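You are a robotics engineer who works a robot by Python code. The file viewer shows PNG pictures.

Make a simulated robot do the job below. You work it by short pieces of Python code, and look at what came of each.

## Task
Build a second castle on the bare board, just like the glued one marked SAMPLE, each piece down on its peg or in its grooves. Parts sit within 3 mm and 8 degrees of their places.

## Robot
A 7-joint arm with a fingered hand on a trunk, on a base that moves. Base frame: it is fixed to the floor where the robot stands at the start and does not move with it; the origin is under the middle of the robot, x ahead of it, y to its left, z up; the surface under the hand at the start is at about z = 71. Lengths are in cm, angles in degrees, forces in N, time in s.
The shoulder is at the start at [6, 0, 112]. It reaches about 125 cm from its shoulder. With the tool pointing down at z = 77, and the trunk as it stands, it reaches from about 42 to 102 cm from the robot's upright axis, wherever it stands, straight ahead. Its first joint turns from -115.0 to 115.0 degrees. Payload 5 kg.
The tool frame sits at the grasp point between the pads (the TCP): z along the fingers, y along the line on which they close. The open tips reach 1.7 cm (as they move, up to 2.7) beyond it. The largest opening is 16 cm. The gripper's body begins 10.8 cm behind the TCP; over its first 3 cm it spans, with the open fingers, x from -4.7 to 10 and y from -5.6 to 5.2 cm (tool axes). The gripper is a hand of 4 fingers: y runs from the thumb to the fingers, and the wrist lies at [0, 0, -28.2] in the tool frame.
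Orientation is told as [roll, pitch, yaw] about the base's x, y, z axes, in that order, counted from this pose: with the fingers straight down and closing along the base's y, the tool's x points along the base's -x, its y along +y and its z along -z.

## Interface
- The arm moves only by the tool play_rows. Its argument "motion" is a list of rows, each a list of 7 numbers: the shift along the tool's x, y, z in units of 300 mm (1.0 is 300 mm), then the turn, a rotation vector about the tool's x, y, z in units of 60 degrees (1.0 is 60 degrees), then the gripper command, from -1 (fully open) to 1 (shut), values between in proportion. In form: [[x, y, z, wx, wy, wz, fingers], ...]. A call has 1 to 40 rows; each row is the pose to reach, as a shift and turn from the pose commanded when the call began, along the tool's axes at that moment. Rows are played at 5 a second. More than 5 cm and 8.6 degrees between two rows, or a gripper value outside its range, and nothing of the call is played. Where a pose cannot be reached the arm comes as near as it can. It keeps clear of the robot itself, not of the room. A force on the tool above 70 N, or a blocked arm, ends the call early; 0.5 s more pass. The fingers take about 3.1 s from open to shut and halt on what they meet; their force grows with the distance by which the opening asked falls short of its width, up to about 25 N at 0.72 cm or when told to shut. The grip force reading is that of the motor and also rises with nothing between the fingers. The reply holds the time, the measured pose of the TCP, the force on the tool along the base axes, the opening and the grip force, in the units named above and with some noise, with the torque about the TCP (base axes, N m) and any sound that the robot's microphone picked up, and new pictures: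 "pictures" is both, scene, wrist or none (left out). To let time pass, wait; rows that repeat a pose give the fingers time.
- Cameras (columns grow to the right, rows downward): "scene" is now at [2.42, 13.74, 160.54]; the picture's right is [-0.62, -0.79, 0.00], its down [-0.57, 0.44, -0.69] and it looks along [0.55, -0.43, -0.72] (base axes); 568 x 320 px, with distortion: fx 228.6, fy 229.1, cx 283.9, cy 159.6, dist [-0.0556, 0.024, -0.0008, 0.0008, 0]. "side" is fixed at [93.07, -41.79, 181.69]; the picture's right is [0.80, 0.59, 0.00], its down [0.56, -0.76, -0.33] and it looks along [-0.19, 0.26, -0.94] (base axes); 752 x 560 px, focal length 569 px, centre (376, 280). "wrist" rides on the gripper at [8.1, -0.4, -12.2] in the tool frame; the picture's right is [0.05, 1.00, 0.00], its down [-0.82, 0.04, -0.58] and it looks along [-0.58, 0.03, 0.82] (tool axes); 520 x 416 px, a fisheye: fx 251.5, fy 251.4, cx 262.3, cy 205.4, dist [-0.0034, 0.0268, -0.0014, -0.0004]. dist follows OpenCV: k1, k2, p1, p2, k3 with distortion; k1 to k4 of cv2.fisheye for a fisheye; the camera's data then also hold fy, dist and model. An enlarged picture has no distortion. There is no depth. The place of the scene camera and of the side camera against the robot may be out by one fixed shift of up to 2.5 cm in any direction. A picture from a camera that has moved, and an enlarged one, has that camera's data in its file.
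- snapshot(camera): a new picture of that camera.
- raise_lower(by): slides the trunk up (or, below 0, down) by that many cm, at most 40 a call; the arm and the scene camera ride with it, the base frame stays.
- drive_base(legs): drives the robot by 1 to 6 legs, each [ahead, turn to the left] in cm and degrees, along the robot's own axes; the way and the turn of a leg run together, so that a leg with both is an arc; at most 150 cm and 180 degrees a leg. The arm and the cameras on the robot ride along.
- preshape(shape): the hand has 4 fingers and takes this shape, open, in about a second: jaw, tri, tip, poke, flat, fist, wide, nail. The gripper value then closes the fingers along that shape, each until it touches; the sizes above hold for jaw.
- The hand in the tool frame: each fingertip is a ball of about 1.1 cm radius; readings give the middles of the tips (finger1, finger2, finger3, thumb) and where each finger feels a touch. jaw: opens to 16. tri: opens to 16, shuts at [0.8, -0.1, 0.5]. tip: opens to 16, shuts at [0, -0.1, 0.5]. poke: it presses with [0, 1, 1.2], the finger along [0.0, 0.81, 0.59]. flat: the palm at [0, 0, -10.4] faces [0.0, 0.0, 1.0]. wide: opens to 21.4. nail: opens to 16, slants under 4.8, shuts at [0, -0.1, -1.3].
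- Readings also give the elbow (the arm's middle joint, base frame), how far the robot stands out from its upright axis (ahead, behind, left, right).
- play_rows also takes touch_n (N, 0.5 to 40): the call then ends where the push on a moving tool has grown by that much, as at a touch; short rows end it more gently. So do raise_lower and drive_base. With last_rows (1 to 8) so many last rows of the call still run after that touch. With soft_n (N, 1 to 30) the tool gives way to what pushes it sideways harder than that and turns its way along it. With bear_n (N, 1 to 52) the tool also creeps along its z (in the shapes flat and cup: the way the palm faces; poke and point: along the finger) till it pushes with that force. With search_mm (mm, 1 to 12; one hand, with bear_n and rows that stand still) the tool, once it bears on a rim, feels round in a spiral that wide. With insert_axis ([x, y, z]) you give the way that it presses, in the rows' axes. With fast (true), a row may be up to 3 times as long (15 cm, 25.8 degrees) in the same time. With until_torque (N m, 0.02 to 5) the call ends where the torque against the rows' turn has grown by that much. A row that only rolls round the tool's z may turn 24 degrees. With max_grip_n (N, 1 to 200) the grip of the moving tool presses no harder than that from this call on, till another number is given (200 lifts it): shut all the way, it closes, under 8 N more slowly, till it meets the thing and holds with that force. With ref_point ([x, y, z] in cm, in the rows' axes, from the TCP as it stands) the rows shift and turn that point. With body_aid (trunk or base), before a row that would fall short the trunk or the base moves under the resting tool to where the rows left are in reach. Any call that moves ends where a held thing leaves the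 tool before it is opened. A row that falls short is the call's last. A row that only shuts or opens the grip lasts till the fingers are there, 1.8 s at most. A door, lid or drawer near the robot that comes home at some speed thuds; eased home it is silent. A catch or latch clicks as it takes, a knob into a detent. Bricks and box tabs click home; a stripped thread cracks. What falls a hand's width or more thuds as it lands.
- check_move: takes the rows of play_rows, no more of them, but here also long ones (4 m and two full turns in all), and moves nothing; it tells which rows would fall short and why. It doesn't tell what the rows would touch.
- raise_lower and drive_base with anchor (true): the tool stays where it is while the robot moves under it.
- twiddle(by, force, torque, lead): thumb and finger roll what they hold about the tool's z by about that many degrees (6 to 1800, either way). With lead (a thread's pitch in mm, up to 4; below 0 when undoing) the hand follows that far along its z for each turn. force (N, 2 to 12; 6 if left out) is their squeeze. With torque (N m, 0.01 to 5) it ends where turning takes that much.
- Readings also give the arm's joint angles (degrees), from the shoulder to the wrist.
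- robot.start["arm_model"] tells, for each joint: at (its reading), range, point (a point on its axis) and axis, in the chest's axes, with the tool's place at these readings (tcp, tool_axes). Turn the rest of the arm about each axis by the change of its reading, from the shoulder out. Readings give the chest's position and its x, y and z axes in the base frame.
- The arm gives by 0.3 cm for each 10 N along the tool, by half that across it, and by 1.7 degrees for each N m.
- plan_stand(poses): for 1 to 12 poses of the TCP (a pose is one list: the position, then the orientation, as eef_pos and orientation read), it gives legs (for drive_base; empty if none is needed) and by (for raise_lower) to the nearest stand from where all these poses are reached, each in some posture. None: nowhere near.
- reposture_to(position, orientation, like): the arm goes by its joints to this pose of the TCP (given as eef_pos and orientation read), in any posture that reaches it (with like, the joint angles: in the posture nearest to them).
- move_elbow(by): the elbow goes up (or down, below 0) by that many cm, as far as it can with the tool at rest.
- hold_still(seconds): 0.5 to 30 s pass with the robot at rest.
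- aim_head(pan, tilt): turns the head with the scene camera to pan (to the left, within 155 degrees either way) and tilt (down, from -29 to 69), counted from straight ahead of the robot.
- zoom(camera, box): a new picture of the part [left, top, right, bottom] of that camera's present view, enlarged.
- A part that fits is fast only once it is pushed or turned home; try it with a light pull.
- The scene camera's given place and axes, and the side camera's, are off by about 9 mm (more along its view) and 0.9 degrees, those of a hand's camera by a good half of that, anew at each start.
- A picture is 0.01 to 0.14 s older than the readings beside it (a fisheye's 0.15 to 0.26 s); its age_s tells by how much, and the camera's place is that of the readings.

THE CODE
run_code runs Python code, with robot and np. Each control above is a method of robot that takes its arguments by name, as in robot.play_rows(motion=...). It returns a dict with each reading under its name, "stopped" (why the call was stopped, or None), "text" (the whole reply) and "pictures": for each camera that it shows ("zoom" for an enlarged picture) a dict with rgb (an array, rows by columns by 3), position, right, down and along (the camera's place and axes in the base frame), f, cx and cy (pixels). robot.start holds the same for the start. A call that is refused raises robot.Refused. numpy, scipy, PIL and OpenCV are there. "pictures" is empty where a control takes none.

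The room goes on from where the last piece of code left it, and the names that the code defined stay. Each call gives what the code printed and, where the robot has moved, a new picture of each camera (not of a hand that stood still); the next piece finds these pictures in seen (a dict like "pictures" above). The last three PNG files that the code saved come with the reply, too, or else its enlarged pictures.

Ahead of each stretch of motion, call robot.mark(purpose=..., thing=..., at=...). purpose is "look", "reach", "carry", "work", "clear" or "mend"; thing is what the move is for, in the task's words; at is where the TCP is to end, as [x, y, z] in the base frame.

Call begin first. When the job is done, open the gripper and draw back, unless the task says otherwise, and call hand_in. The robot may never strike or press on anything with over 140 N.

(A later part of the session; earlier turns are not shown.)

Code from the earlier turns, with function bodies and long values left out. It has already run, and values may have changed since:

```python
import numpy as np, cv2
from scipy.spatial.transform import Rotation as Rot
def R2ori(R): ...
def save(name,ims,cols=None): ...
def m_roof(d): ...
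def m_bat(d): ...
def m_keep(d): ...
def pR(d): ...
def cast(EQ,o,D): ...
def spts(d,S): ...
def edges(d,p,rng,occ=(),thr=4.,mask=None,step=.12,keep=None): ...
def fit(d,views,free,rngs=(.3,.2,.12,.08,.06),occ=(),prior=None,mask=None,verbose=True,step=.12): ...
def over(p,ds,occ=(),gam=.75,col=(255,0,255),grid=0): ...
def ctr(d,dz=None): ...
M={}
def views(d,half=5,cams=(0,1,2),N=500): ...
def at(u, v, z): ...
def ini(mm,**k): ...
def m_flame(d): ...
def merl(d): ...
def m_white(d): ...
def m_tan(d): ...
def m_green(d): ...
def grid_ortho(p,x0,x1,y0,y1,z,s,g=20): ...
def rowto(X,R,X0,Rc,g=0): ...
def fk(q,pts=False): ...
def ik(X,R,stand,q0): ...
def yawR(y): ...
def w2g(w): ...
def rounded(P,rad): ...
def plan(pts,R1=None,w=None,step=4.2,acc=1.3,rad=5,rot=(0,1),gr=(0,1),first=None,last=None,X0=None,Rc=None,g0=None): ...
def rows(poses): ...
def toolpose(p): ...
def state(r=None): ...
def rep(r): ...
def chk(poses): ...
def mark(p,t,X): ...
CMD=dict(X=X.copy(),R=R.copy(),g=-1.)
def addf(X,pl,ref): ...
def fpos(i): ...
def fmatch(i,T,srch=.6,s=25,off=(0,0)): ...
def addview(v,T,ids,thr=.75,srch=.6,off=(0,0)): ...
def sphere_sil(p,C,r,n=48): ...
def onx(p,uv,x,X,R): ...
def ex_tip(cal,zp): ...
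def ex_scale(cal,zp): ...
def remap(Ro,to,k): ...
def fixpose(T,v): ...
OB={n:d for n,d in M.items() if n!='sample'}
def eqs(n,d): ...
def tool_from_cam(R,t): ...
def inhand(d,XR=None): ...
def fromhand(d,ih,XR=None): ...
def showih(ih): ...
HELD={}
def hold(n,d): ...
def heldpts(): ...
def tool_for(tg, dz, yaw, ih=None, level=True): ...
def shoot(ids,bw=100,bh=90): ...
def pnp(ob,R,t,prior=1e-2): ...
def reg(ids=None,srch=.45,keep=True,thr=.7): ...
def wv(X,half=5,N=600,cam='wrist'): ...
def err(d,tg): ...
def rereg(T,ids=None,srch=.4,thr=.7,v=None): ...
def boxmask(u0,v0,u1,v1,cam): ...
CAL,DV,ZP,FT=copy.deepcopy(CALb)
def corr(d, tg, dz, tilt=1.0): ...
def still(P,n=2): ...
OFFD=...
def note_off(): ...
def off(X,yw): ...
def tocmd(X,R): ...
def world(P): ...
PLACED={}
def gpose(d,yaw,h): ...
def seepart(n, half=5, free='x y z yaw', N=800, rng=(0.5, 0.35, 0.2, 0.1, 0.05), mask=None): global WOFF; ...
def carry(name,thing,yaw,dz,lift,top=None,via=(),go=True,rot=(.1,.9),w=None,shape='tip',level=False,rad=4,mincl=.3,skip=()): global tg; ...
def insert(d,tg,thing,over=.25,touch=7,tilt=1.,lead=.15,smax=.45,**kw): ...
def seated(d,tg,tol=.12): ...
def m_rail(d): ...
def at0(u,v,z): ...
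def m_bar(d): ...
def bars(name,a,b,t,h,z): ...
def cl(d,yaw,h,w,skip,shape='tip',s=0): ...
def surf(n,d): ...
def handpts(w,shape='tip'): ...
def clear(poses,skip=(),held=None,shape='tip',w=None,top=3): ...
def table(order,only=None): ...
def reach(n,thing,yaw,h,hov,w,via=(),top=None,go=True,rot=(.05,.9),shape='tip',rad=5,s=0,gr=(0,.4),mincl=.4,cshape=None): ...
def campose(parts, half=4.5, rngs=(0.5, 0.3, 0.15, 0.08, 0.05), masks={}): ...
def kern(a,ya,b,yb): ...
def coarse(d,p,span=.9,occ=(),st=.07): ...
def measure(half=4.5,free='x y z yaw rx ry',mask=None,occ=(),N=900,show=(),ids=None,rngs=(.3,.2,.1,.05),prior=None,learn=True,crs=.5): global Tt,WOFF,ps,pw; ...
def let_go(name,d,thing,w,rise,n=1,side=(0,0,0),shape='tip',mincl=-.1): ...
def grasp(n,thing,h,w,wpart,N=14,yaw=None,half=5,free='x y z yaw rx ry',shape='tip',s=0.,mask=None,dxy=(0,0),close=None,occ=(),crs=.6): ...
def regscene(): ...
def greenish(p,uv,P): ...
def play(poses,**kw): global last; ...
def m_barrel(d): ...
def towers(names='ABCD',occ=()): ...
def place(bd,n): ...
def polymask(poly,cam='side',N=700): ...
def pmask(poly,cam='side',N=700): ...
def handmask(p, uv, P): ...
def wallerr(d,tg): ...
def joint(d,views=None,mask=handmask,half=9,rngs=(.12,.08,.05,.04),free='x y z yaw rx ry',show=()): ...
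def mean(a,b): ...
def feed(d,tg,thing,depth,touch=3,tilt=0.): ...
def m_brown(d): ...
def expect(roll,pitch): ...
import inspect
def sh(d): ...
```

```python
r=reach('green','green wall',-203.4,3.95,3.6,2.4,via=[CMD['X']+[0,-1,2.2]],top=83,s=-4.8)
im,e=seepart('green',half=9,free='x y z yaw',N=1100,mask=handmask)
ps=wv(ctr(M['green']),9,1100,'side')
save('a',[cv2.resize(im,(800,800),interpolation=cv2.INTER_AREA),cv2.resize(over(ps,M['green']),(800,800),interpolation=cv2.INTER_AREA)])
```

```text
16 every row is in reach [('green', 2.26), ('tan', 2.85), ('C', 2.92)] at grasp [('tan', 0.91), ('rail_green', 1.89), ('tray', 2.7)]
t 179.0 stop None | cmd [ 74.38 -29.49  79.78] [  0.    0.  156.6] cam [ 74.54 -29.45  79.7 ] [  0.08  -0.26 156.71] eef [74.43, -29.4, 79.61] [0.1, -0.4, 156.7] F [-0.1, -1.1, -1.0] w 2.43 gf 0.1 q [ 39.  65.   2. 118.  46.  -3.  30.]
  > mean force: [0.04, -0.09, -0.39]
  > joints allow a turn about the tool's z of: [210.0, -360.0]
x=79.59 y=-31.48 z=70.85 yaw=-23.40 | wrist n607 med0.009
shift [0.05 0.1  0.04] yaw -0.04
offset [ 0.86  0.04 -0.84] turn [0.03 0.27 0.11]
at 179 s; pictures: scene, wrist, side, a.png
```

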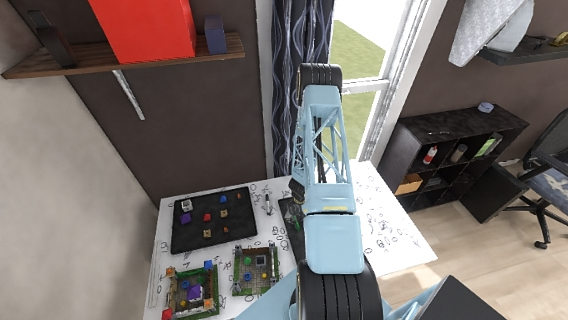

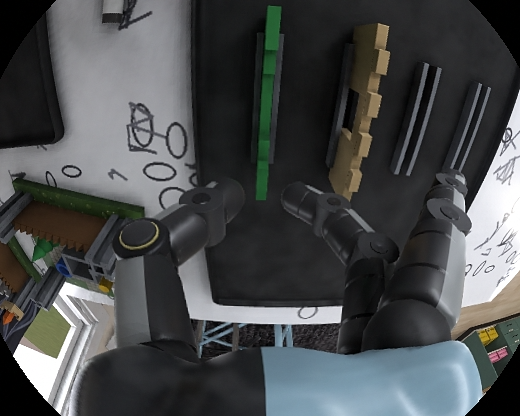

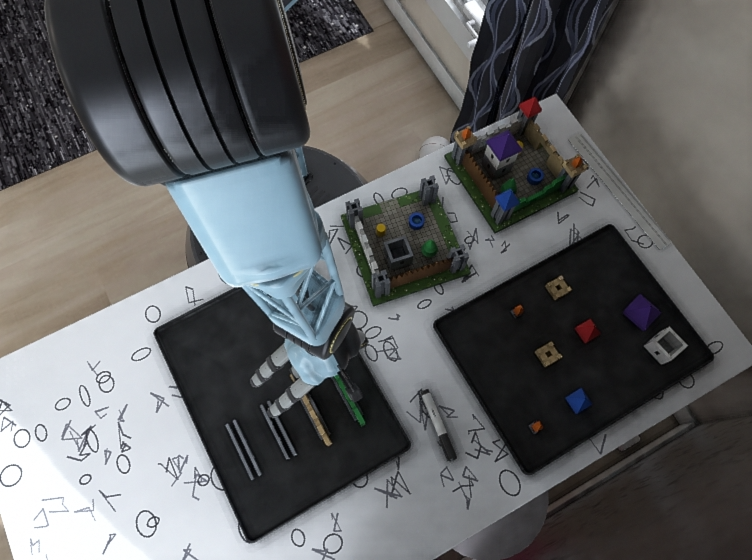

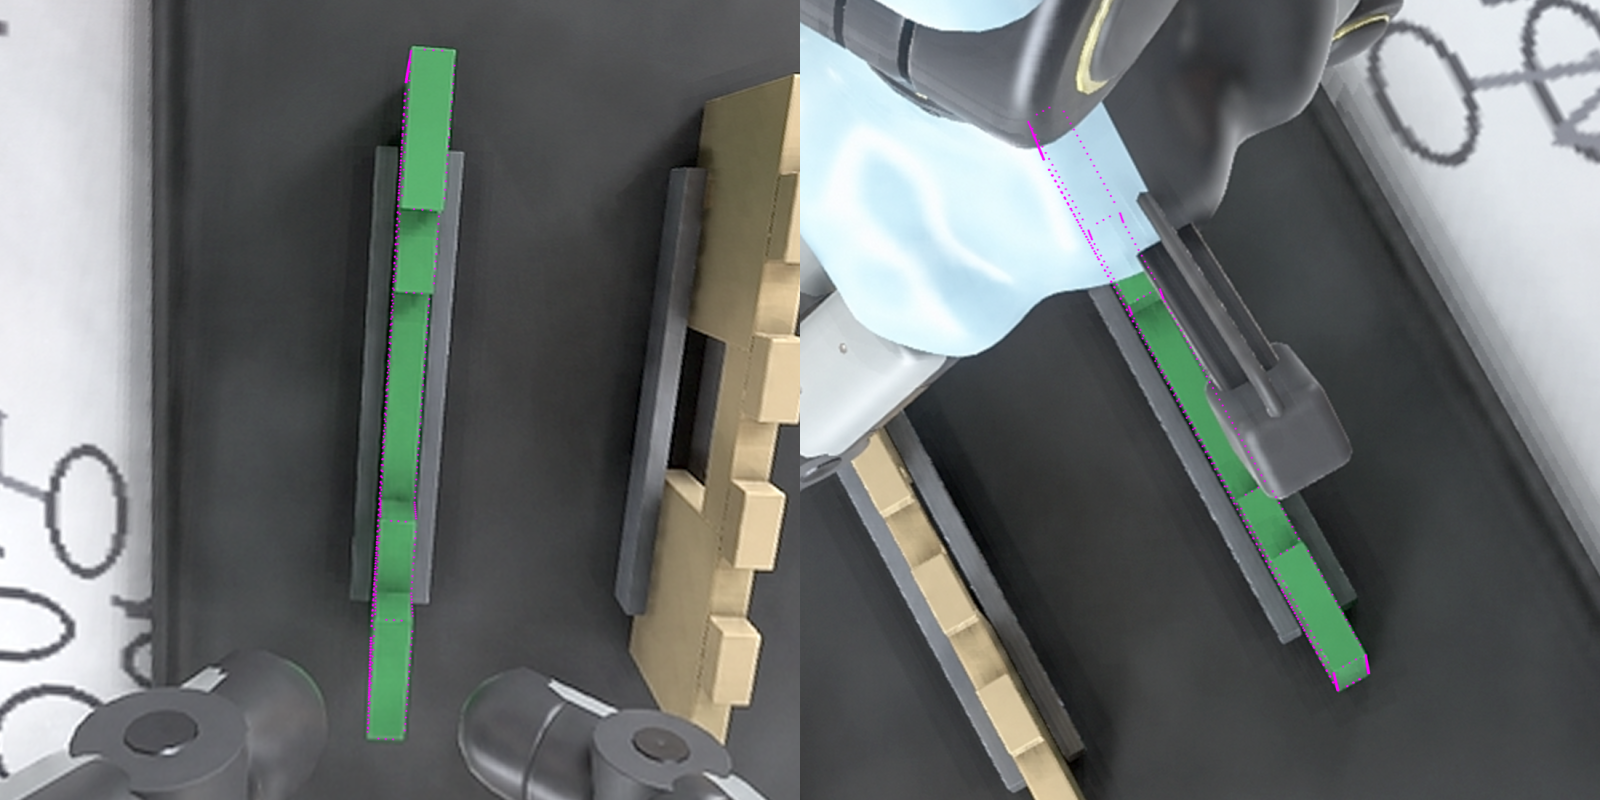

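```python
towers('ABCD',occ=[OB['white'],OB['brown']])
print(sh(place(M['board'],'green')))
for n in ['white','brown']:
    p=wv(ctr(OB[n]),9,1100,'side'); e=fit(dict(OB[n],z=ZP['board'],zc=0),[p],'x y yaw rx',rngs=(.12,.06,.04),step=.06,occ=[OB[k] for k in 'ABCD']); wallerr(e,place(M['board'],n)); OB[n]=e; PLACED[n]=e
im=grasp('green','green wall',3.95,2.0,.8,N=20,half=8.5,s=-4.8,dxy=(0,-.06),close=(1.3,0),occ=[OB['rail_green']],mask=handmask,crs=.3)
save('a',[im])
```

```text
A x=68.67 y=11.14 yaw=55.53 | side n1174 med0.010
   in board axes [0.02 0.02] yaw -0.44
B x=81.96 y=2.16 yaw=56.98 | side n1104 med0.010
   in board axes [0.03 0.02] yaw 1.01
C x=72.96 y=-11.15 yaw=55.74 | side n1236 med0.007
   in board axes [ 0.03 -0.02] yaw -0.23
D x=59.65 y=-2.16 yaw=-34.26 | side n1078 med0.008
   in board axes [-0.01 -0.02] yaw -0.23
{'m_': 'm_green', 'x': 75.303, 'y': 6.641, 'z': 71.584, 'yaw': -34.092, 'L': 14.082, 't': 0.799, 'h': 4.63, 'h0': 1.97, 'h1': 3.308, 'a1': 2.517, 'a2': 4.218, 'sym': 180, 'rx': 0, 'ry': 0, 'gap': 14.239}
x=66.36 y=-6.70 yaw=-33.87 rx=-0.32 | side n760 med0.006
  end +1: along 0.077 across 0.005 height 0.04
  end -1: along 0.077 across -0.025 height -0.04
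  roll 0.18 pitch -0.30
x=77.47 y=-4.41 yaw=55.79 rx=0.53 | side n1426 med0.007
  end +1: along 0.076 across 0.040 height 0.05
  end -1: along 0.077 across 0.064 height -0.05
  roll -0.30 pitch -0.44
way down [('green', 0.54), ('tan', 0.87), ('rail_green', 1.79)]
t 182.1 stop None | cmd [ 74.36 -29.54  76.13] [  0.    0.  156.5] cam [ 74.48 -29.58  75.88] [  0.05  -0.29 156.8 ] eef [74.36, -29.6, 75.86] [0.2, -0.3, 156.7] F [-0.3, -1.1, 0.0] w 0.36 gf 19.7 q [ 40.  69.   4. 115.  45.  -5.  30.]
  > mean force: [0.02, -0.21, 0.11]
  > touch: [-, [0.1, 0.46, 0.59], -, [0.02, -0.4, 0.36]]
  > joints allow a turn about the tool's z of: [210.0, -360.0]
[[3.0, 11.11, -0.39], [0.04, 1.12, 0.61], [-3.05, 10.81, -0.16], [-0.01, -1.37, 0.27]]
x=79.52 y=-31.40 z=71.03 yaw=-23.65 rx=3.22 ry=-1.22 | wrist n414 med0.007
in hand: base [ 4.71 -0.19  4.23] turn [  3.5  -0.1 179.6]
at 182 s; pictures: scene, wrist, side, a.png
```

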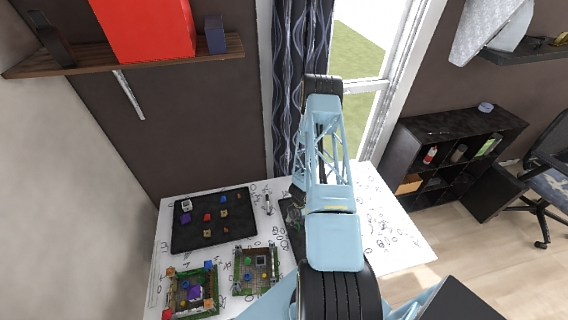

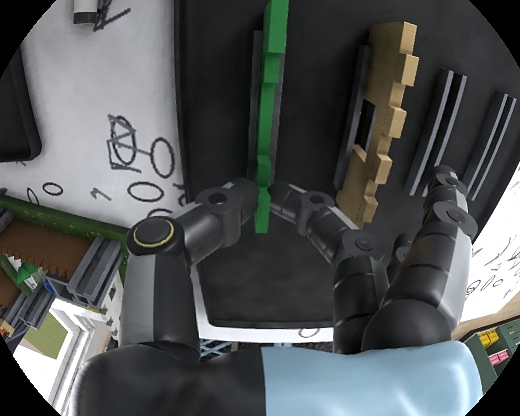

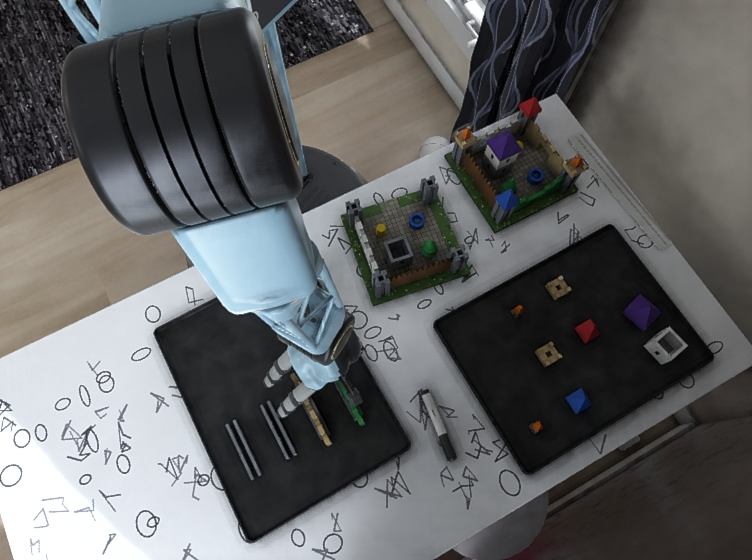

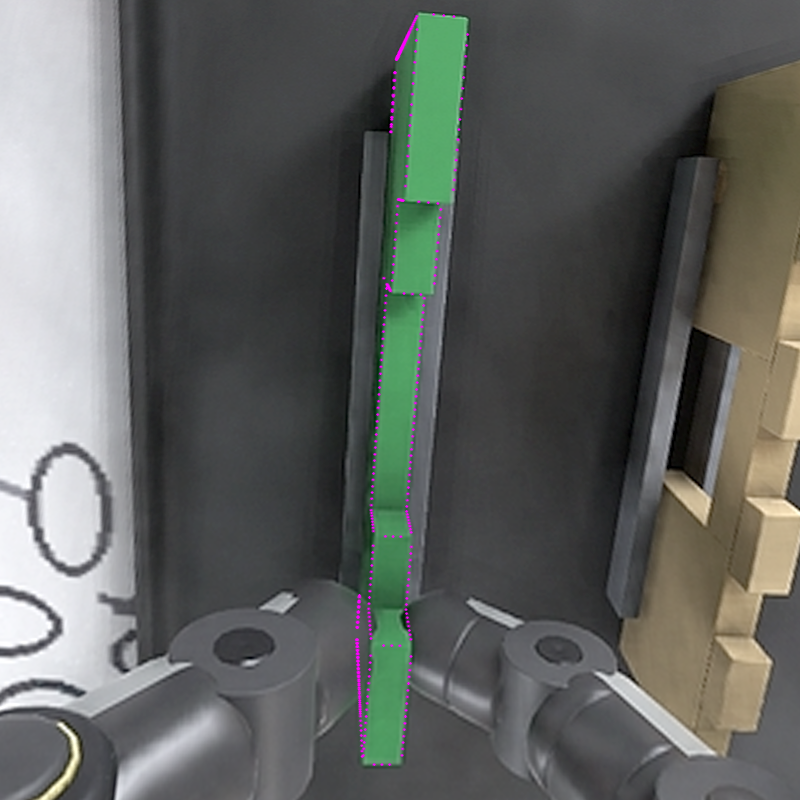

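```python
expect(3.3,5.0)
tg=place(M['board'],'green')
Rl=Rot.from_euler('z',M['green']['yaw']-2,degrees=True).as_matrix()@HELD['ih'][1].T
print(R2ori(Rl))
P=still(plan([CMD['X']+[0,0,5],CMD['X']+[-.3,1.5,9.6]],Rl,rad=3,rot=(.15,.9),first=.7,last=1.0),2)
print(len(P),chk(P),clear(world(P[3:]),held=heldpts(),w=.8))
mark('carry','green wall',[71.3,9.3,76]); r=play(P)
d=fromhand(HELD['d'],HELD['ih']); pw=wv(ctr(d),9,1100)
e=fit(d,[pw],'x y z yaw rx ry',rngs=(.5,.35,.2,.1,.05),step=.06,mask=handmask); showih(inhand(e)); save('a',[over(pw,e)])
```

```text
in hand: base [ 4.35 -0.18  4.63] turn [  3.3   5.  179.6]
[  3.35   4.97 155.26]
7 every row is in reach [('tray', 8.69)]
t 183.6 stop None | cmd [ 74.06 -28.04  85.73] [  3.3   5.  155.3] cam [ 74.25 -28.02  85.71] [  3.29   4.89 155.69] eef [74.13, -27.94, 85.41] [3.4, 4.8, 155.5] F [-0.7, 0.2, -0.1] w 0.36 gf 19.6 q [ 42.  58.   9. 127.  44. -13.  32.]
  > mean force: [-0.36, 0.08, 0.36]
  > touch: [-, [0.02, 0.38, 0.68], -, [0.04, -0.39, 0.41]]
  > joints allow a turn about the tool's z of: [200.0, -360.0]
x=78.53 y=-30.01 z=81.68 yaw=-24.44 rx=-0.36 ry=-3.25 | wrist n1234 med0.008
in hand: base [ 4.58 -0.27  4.42] turn [  4.3   1.8 179.9]
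at 184 s; pictures: scene, wrist, side, a.png
```

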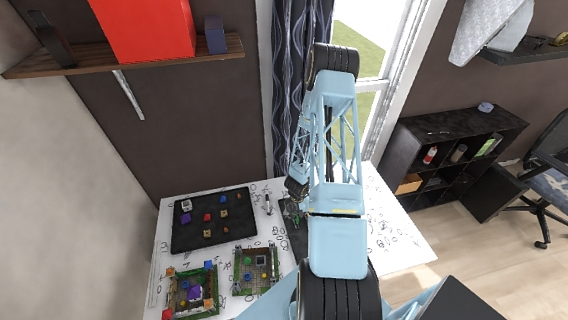

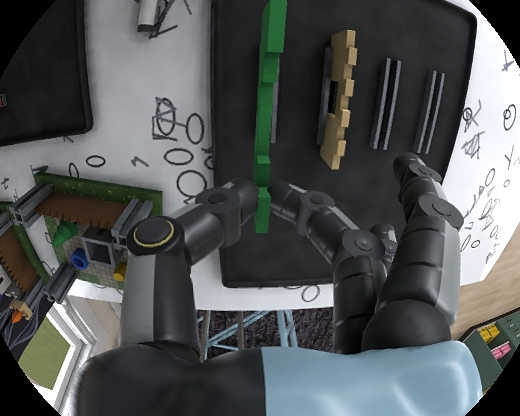

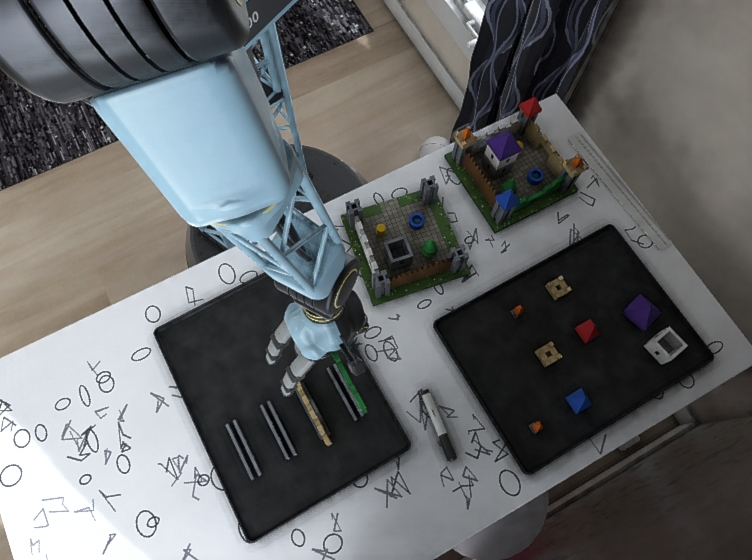

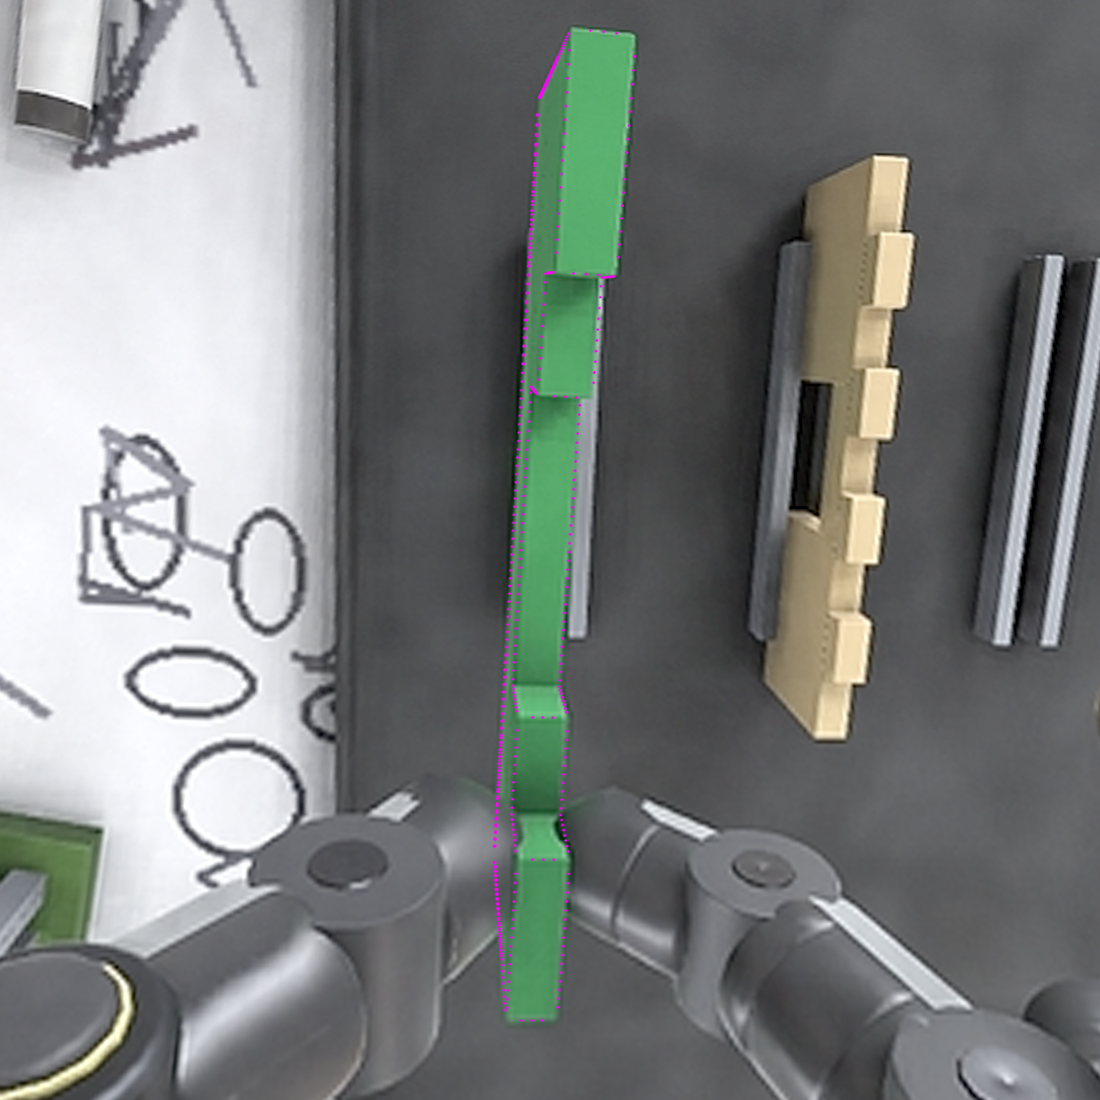

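```python
HELD.update(d=e,ih=inhand(e)); expect(4.0,1.9)
H,Rg=tool_for(tg,7.55,-214,level=True); Hc=tocmd(H,Rg); print(Hc,R2ori(Rg))
P=still(plan([[Hc[0]+.3,Hc[1]-4,86.6],Hc+[0,0,1.2],Hc],Rg,rad=2.5,rot=(.05,.85)),2)
c=clear(world(P),held=heldpts(),w=.8,top=5); print(len(P),chk(P),c,'seated',clear([(H-[0,0,7.55],Rg,0)],w=2.0,top=4))
print(np.array([p[0] for p in P]).round(1))
```

```text
in hand: base [ 4.57 -0.25  4.43] turn [  4.    1.9 179.9]
[70.71  9.29 84.35] [  4.     1.89 146.1 ]
14 every row is in reach [('B', 0.56), ('A', 0.56), ('C', 2.32), ('brown', 2.95), ('tray', 8.25)] seated [('kg', 0.88), ('A', 0.93), ('well', 1.08), ('D', 1.22)]
[[ 74.  -27.   85.8]
 [ 73.8 -24.7  85.8]
 [ 73.4 -21.1  85.9]
 [ 73.  -17.   86. ]
 [ 72.7 -12.9  86.1]
 [ 72.3  -8.7  86.2]
 [ 71.9  -4.6  86.3]
 [ 71.5  -0.4  86.5]
 [ 71.2   3.7  86.5]
 [ 70.9   7.2  86.1]
 [ 70.7   9.1  85.2]
 [ 70.7   9.3  84.4]
 [ 70.7   9.3  84.4]
 [ 70.7   9.3  84.4]]
at 184 s; pictures: scene, wrist, side
```

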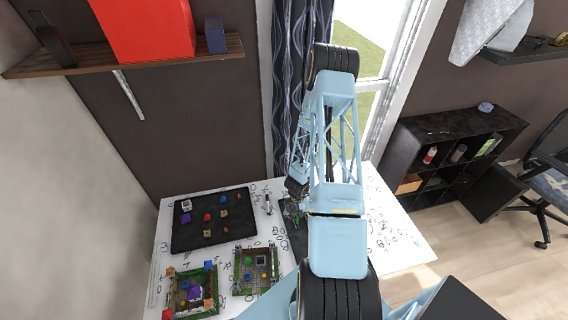

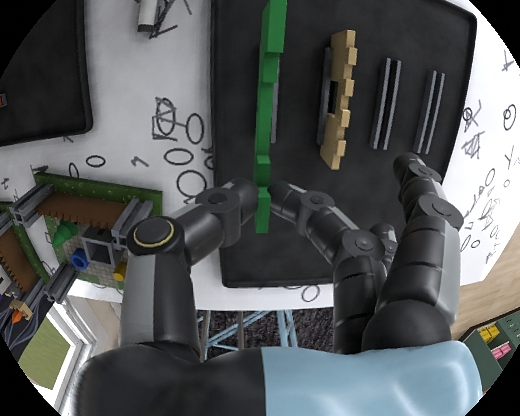

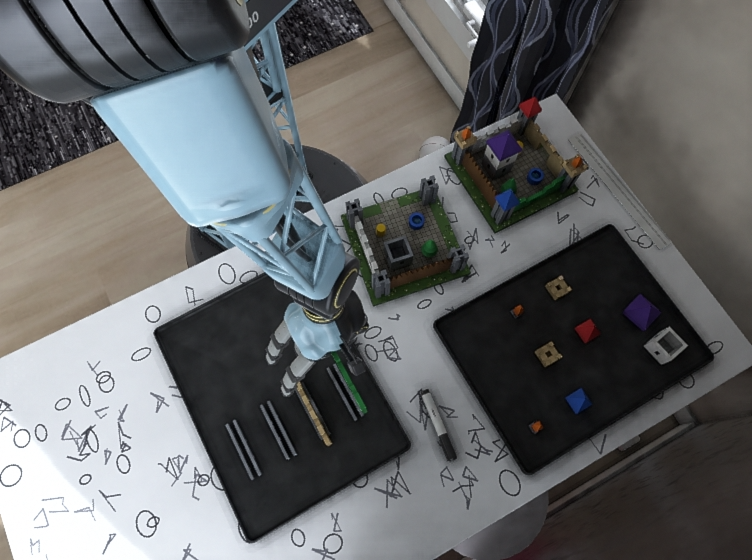

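```python
def tipclear(X,R,tips=None,top=4):
    tips=np.array(last['fingertips'] if tips is None else tips); A=X+tips@R.T; res={}
    for n,d in OB.items():
        if np.hypot(A[:,0]-d['x'],A[:,1]-d['y']).min()<12: res[n]=round(float(min(((A@E[:,:3].T+E[:,3]).max(1)-1.1).min() for E in eqs(n,d))),2)
    return sorted(res.items(),key=lambda kv:kv[1])[:top]
print(last['fingertips'],tipclear(H-[0,0,7.55],Rg))
H,Rg=tool_for(tg,7.6,-214,level=True); Hc=tocmd(H,Rg)
P=still(plan([[Hc[0]+.3,Hc[1]-4,86.6],Hc+[0,0,1.2],Hc],Rg,rad=2.5,rot=(.05,.85),acc=1.1,last=.25),2)
mark('carry','green wall',H-[0,0,7.6]); r=play(P)
d1=measure(half=9,N=1200,crs=.4,mask=handmask); wallerr(d1,tg)
dj=joint(d1,show=[OB['A'],OB['B']]); print(last['fingertips'],tipclear(H-[0,0,7.6],Rg))
```

```text
[[2.96, 9.48, 0.34], [0.04, 1.12, 0.61], [-3.07, 9.53, 0.52], [-0.01, -1.37, 0.27]] [('kg', 0.73), ('A', 0.79), ('well', 0.83), ('barrel', 1.63)]
t 186.7 stop None | cmd [70.71  9.29 84.4 ] [  4.    1.9 146.1] cam [70.64  9.28 84.17] [  3.93   1.75 146.44] eef [70.56, 9.21, 84.17] [3.9, 1.9, 146.4] F [0.3, 0.8, 0.1] w 0.32 gf 20.1 q [ 18.  70.  33. 135.  64. -40.  62.]
  > mean force: [-0.04, -0.08, -0.81]
  > touch: [-, [-0.01, 0.45, 0.52], -, [0.05, -0.35, 0.43]]
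  > joints allow a turn about the tool's z of: [130.0, -360.0]
reg 11 tiles 14 of 14 marks, med 0.005 shift [ 0.8   0.02 -0.64 -0.12  0.14 -0.08]
rereg 17 of 17 marks, med 0.005 shift [-0.    0.    0.   -0.   -0.01  0.01]
offset [ 0.7  -0.01 -0.86] turn [0.02 0.2  0.27]
x=75.32 y=6.63 z=79.17 yaw=-33.76 rx=1.02 ry=0.69 | wrist n1173 med0.009
in hand: base [ 4.51 -0.31  4.5 ] turn [   4.6    2.9 -179.9]
base off by [-0.04  0.06  7.58] yaw 0.33 tilt 1.02 0.69
  end +1: along -0.066 across 0.074 height 7.44
  end -1: along -0.063 across -0.007 height 7.73
  roll -0.46 pitch 1.15
x=75.37 y=6.60 z=79.32 yaw=-33.83 rx=1.39 ry=0.64 | wrist n1033 med0.017 side n1172 med0.006
in hand: base [ 4.57 -0.32  4.35] turn [   4.9    3.  -180. ]
base off by [0.02 0.05 7.74] yaw 0.27 tilt 1.39 0.64
  end +1: along -0.012 across 0.087 height 7.58
  end -1: along -0.008 across 0.021 height 7.90
  roll -0.79 pitch 1.31
[[2.96, 9.48, 0.34], [0.04, 1.12, 0.61], [-3.07, 9.53, 0.52], [-0.01, -1.37, 0.27]] [('kg', 0.73), ('A', 0.79), ('well', 0.83), ('barrel', 1.63)]
at 187 s; pictures: scene, wrist, side, a.png
```

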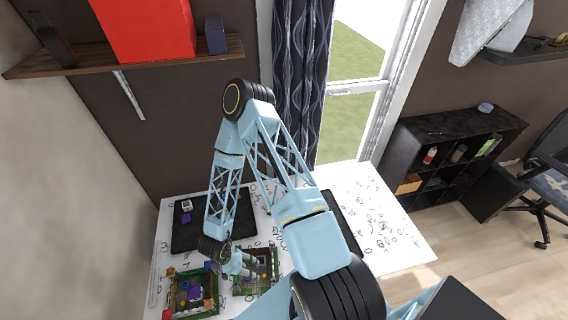

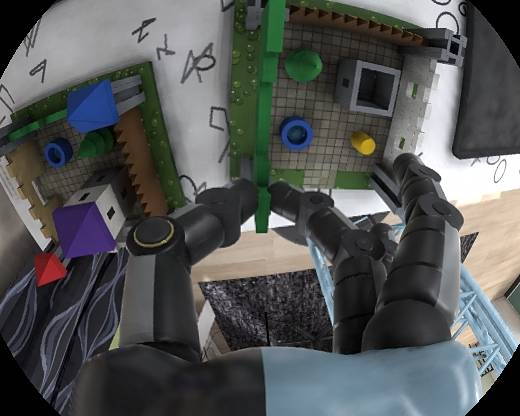

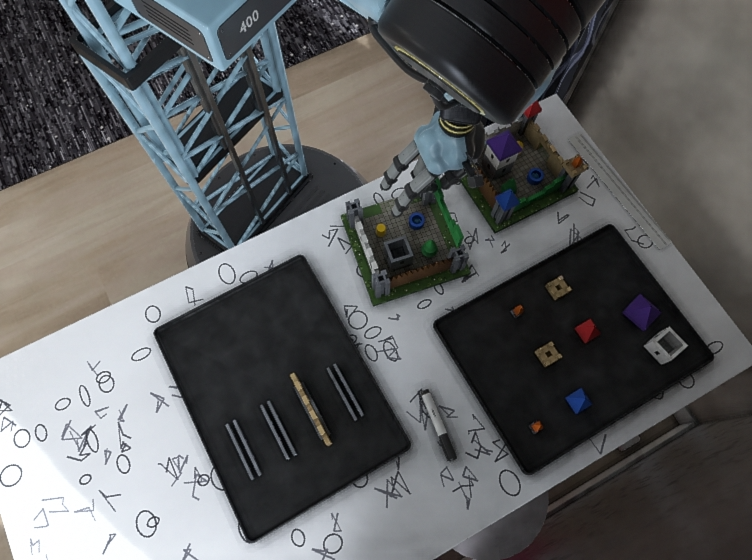

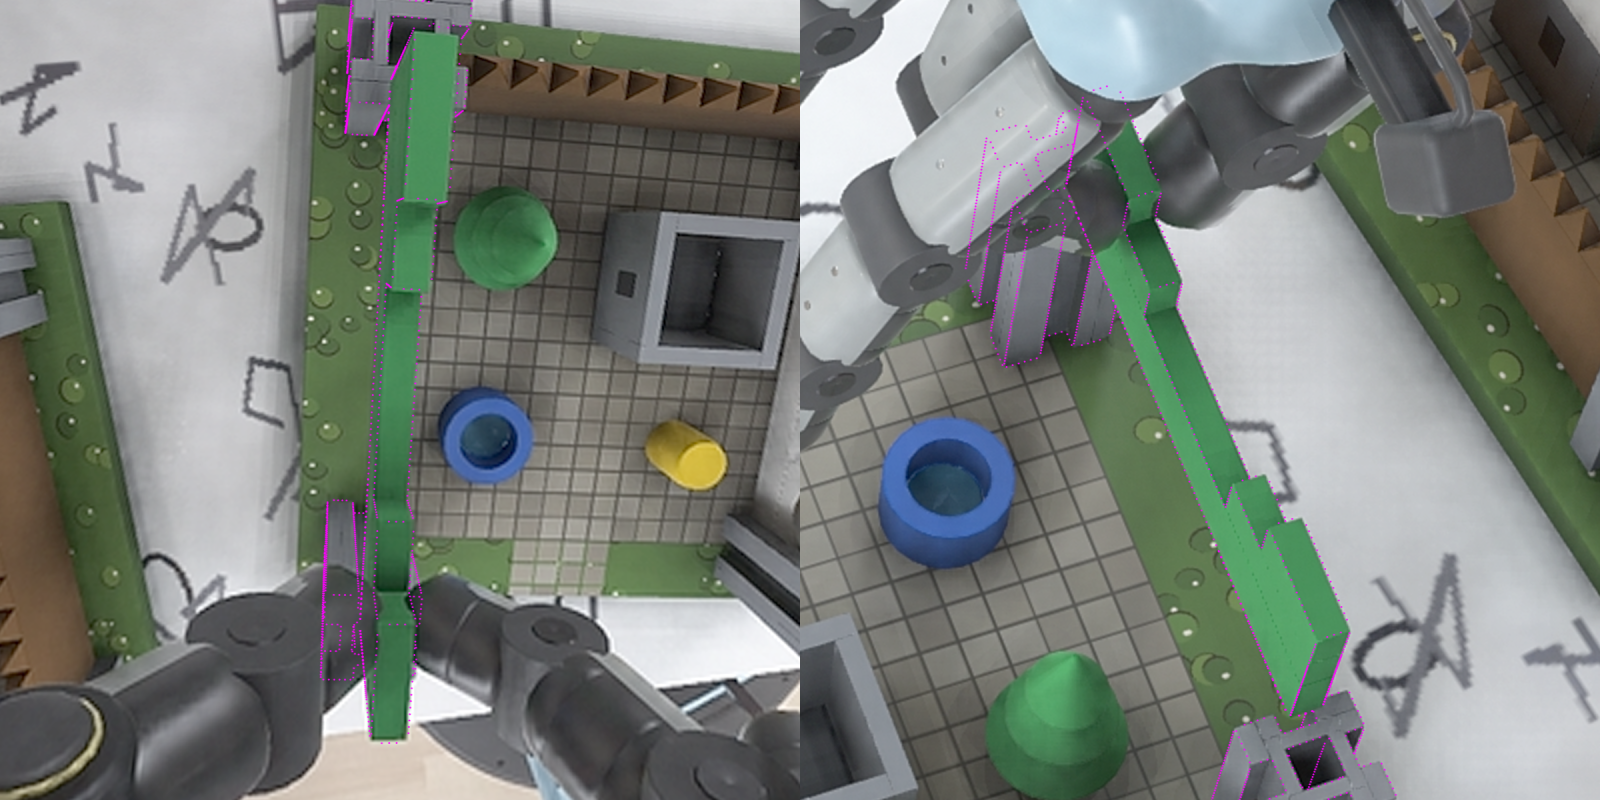

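```python
state()
d1=measure(half=9,N=1200,crs=0,mask=handmask,learn=False); wallerr(d1,tg)
ds=fit(d1,[ps],'x y yaw',rngs=(.12,.06,.04),step=.06,mask=handmask); wallerr(ds,tg)
dj=joint(d1,show=[OB['A'],OB['B']])
```

```text
reg 11 tiles 15 of 15 marks, med 0.003 shift [ 0.78  0.   -0.63 -0.08  0.1  -0.08]
rereg 17 of 17 marks, med 0.003 shift [ 0.01  0.02 -0.   -0.04  0.02  0.01]
x=75.31 y=6.64 z=79.18 yaw=-33.76 rx=1.08 ry=0.56 | wrist n1192 med0.011
in hand: base [ 4.51 -0.33  4.5 ] turn [   4.7    2.8 -179.9]
base off by [-0.03  0.07  7.59] yaw 0.33 tilt 1.08 0.56
  end +1: along -0.066 across 0.086 height 7.46
  end -1: along -0.063 across 0.004 height 7.72
  roll -0.58 pitch 1.07
x=75.35 y=6.68 yaw=-33.83 | side n1135 med0.007
  end +1: along -0.058 across 0.129 height 7.46
  end -1: along -0.055 across 0.064 height 7.72
  roll -0.58 pitch 1.07
x=75.37 y=6.60 z=79.31 yaw=-33.74 rx=1.62 ry=0.86 | wrist n1035 med0.017 side n1188 med0.006
in hand: base [ 4.55 -0.33  4.37] turn [   5.     3.3 -179.9]
base off by [0.01 0.07 7.72] yaw 0.35 tilt 1.62 0.86
  end +1: along -0.037 across 0.106 height 7.53
  end -1: along -0.031 across 0.020 height 7.92
  roll -0.86 pitch 1.62
at 187 s; pictures: a.png
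```

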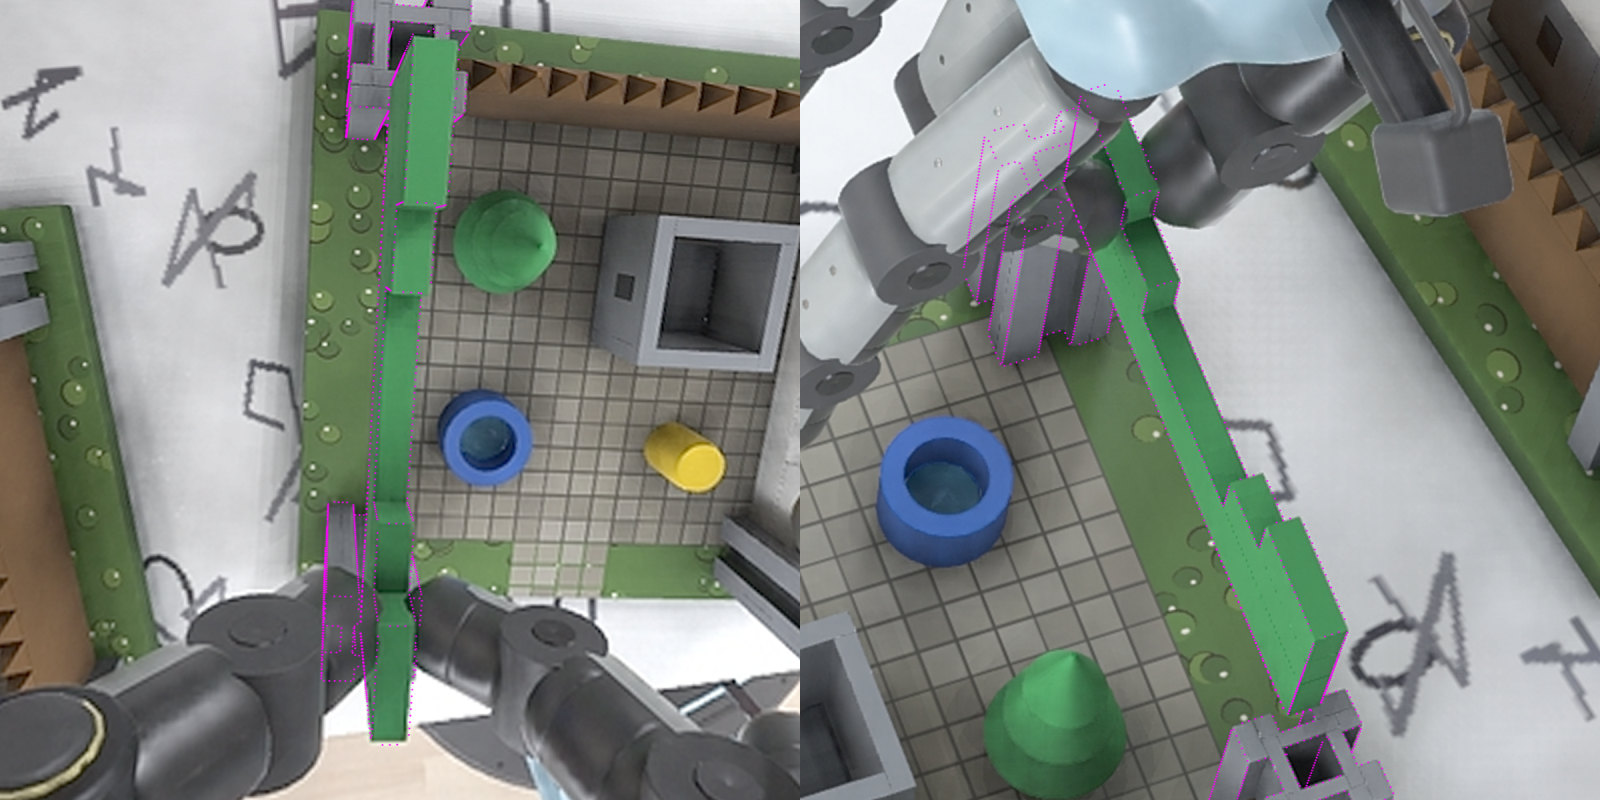

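```python
def feed(d,tg,thing,depth,touch=3,tilt=0.,bias=(0,0,0)):
    e=err(d,tg); X1,R1=corr(d,tg,e[2],tilt); X1=X1+pR(tg)@np.array(bias,float); zs=[.03,.14,.28,.45,.62,.8,1.0,1.25,1.5]; zs=[z for z in zs if z<depth-.08]+[depth]
    mark('work',thing,X1-[0,0,e[2]]+off(X1,R2ori(R1)[2]))
    return play(still([(X1-[0,0,z],R1,CMD['g']) for z in zs],2),touch_n=touch)
dm=mean(d1,dj); wallerr(dm,tg)
r=feed(dm,tg,'green wall',1.3,bias=(-.02,-.015,0))
d2=measure(half=9,N=1200,crs=.2,mask=handmask,learn=False); wallerr(d2,tg)
dj=joint(d2,show=[OB['A'],OB['B']])
```

```text
end +1: along -0.051 across 0.096 height 7.49
  end -1: along -0.047 across 0.012 height 7.82
  roll -0.72 pitch 1.35
base off by [-0.01  0.07  7.66] yaw 0.34 tilt 1.35 0.71
t 188.9 stop None | cmd [70.71  9.24 83.1 ] [  4.    1.9 145.8] cam [70.74  9.18 82.91] [  3.9    1.7  145.82] eef [70.67, 9.21, 82.89] [4.1, 1.7, 145.9] F [0.5, 0.0, -0.8] w 0.32 gf 20.1 q [ 18.  72.  33. 134.  62. -41.  62.]
  > mean force: [0.09, -0.04, -0.61]
  > touch: [-, [0.06, 0.41, 0.61], -, [0.05, -0.44, 0.39]]
  > joints allow a turn about the tool's z of: [130.0, -360.0]
reg 10 tiles 13 of 13 marks, med 0.004 shift [ 0.69  0.07 -0.66 -0.05  0.01  0.06]
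rereg 13 of 13 marks, med 0.004 shift [ 0.01 -0.01  0.    0.01  0.02  0.01]
x=75.32 y=6.55 z=77.86 yaw=-34.26 rx=1.32 ry=0.74 | wrist n1182 med0.010
in hand: base [ 4.5  -0.32  4.52] turn [   4.6    3.1 -179.9]
base off by [-0.03 -0.    6.28] yaw -0.17 tilt 1.32 0.74
  end +1: along -0.028 across -0.043 height 6.11
  end -1: along -0.024 across -0.001 height 6.44
  roll -0.68 pitch 1.35
x=75.40 y=6.51 z=78.07 yaw=-34.22 rx=1.53 ry=0.82 | wrist n1009 med0.012 side n1097 med0.006
in hand: base [ 4.59 -0.33  4.31] turn [   4.8    3.2 -179.9]
base off by [ 0.04 -0.03  6.48] yaw -0.13 tilt 1.53 0.82
  end +1: along 0.048 across -0.014 height 6.29
  end -1: along 0.053 across 0.018 height 6.67
  roll -0.81 pitch 1.54
at 189 s; pictures: scene, wrist, side, a.png
```

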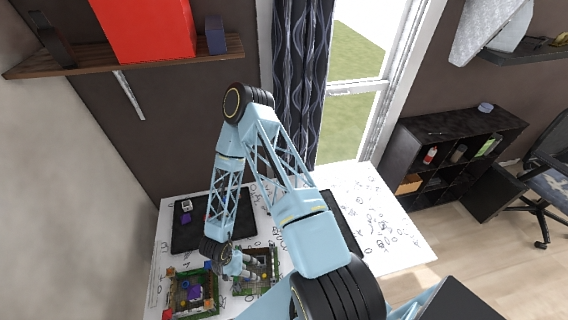

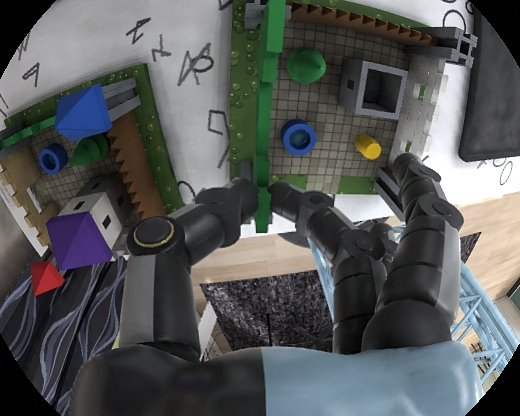

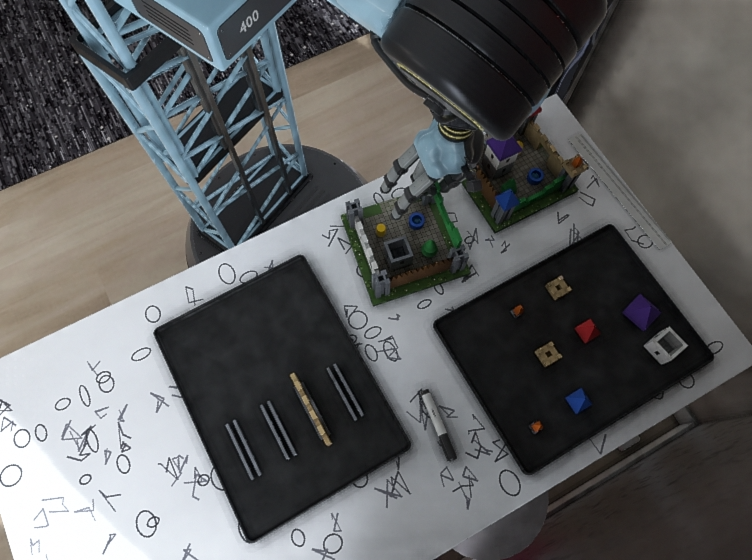

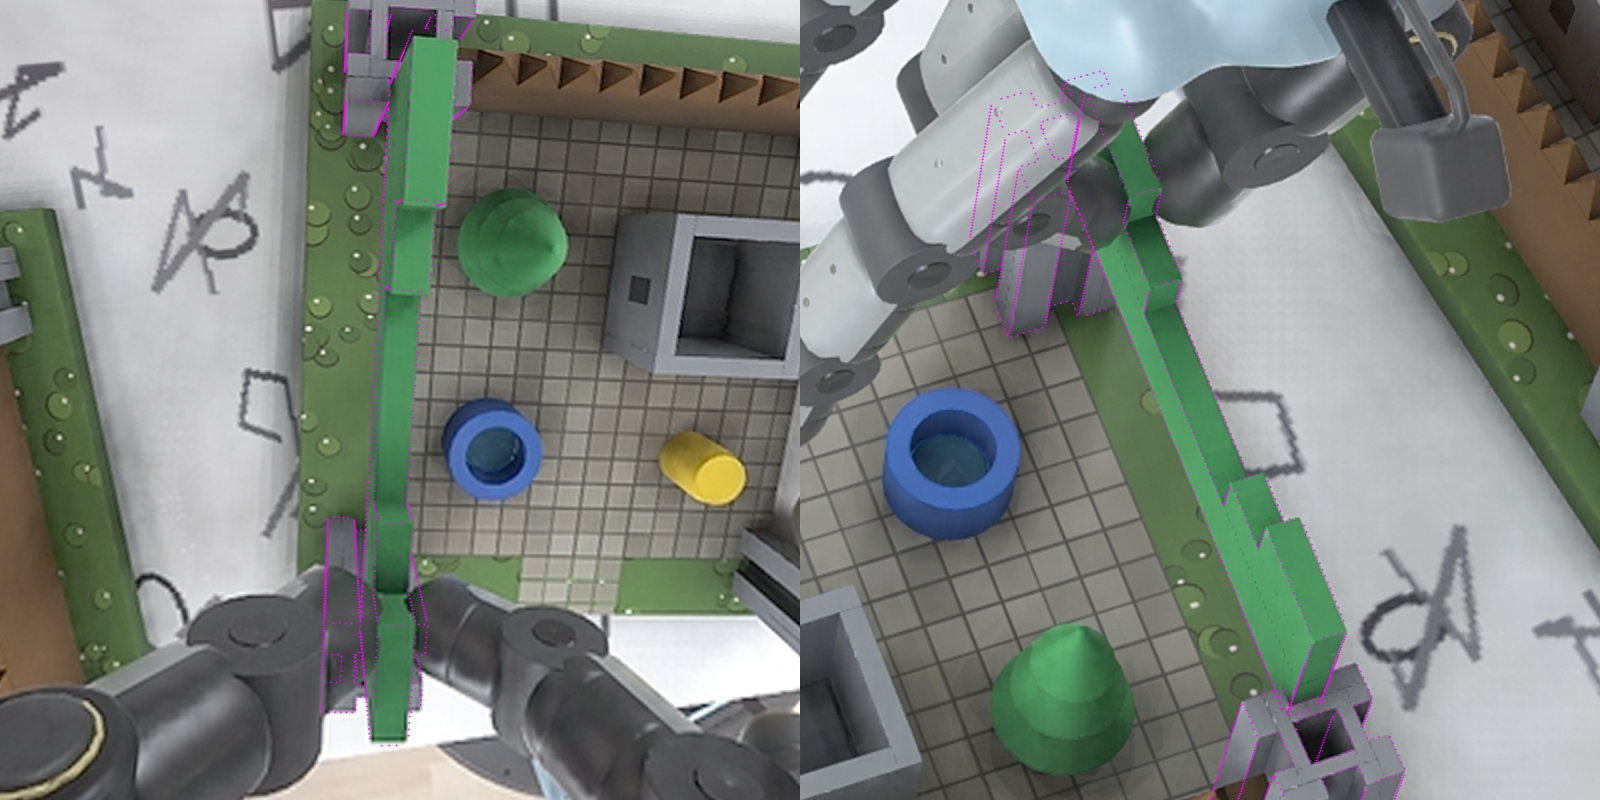

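```python
dm=mean(d2,dj); dm['yaw']=tg['yaw']+(dm['yaw']-tg['yaw'])*.3
r=insert(dm,tg,'green wall',lead=.3,over=.35,touch=6,smax=.5,tilt=0)
d4=measure(half=9,N=1200,crs=.2,mask=handmask,learn=False); wallerr(d4,tg)
d4j=joint(d4,show=[OB['A'],OB['B']]); seated(d4j,tg)
```

```text
base off by [ 0.01 -0.01  6.38] yaw -0.05 tilt 1.43 0.78
t 193.0 stop stopped in row 18: the force on the tool changed by as much as was asked; the commanded pose now lies on the row's line, as far along as the tool got | cmd [70.7   9.25 76.71] [  4.    1.9 145.8] cam [70.63  9.32 76.56] [  3.91   1.75 145.85] eef [70.66, 9.41, 76.36] [4.0, 1.8, 145.9] F [0.4, 0.8, 1.1] w 0.37 gf 20.1 q [ 17.  79.  30. 129.  57. -42.  64.]
  > touch: [-, [0.06, 0.36, 0.5], -, [-0.05, -0.42, 0.33]]
  > joints allow a turn about the tool's z of: [130.0, -360.0]
  > stopped in row 18: the force on the tool changed by as much as was asked; the commanded pose now lies on the row's line, as far along as the tool got
reg 15 tiles 10 of 10 marks, med 0.005 shift [ 0.84  0.05 -0.74 -0.03 -0.    0.05]
rereg 13 of 13 marks, med 0.004 shift [-0.    0.02  0.   -0.04 -0.01  0.01]
x=75.31 y=6.64 z=71.29 yaw=-34.54 rx=1.56 ry=1.84 | wrist n1184 med0.012
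in hand: base [ 4.4  -0.25  4.67] turn [  4.2   4.2 179.8]
base off by [-0.12  0.11 -0.29] yaw -0.45 tilt 1.56 1.84
  end +1: along -0.163 across -0.035 height -0.58
  end -1: along -0.150 across 0.080 height 0.00
  roll -0.26 pitch 2.40
x=75.35 y=6.64 z=71.48 yaw=-34.59 rx=1.80 ry=2.38 | wrist n1104 med0.012 side n435 med0.013
in hand: base [ 4.4  -0.25  4.48] turn [  4.1   4.8 179.8]
base off by [-0.11  0.12 -0.1 ] yaw -0.50 tilt 1.80 2.38
  end +1: along -0.171 across -0.027 height -0.47
  end -1: along -0.151 across 0.103 height 0.26
  roll -0.16 pitch 2.98
NOT SEATED
at 193 s; pictures: scene, wrist, side, a.png
```

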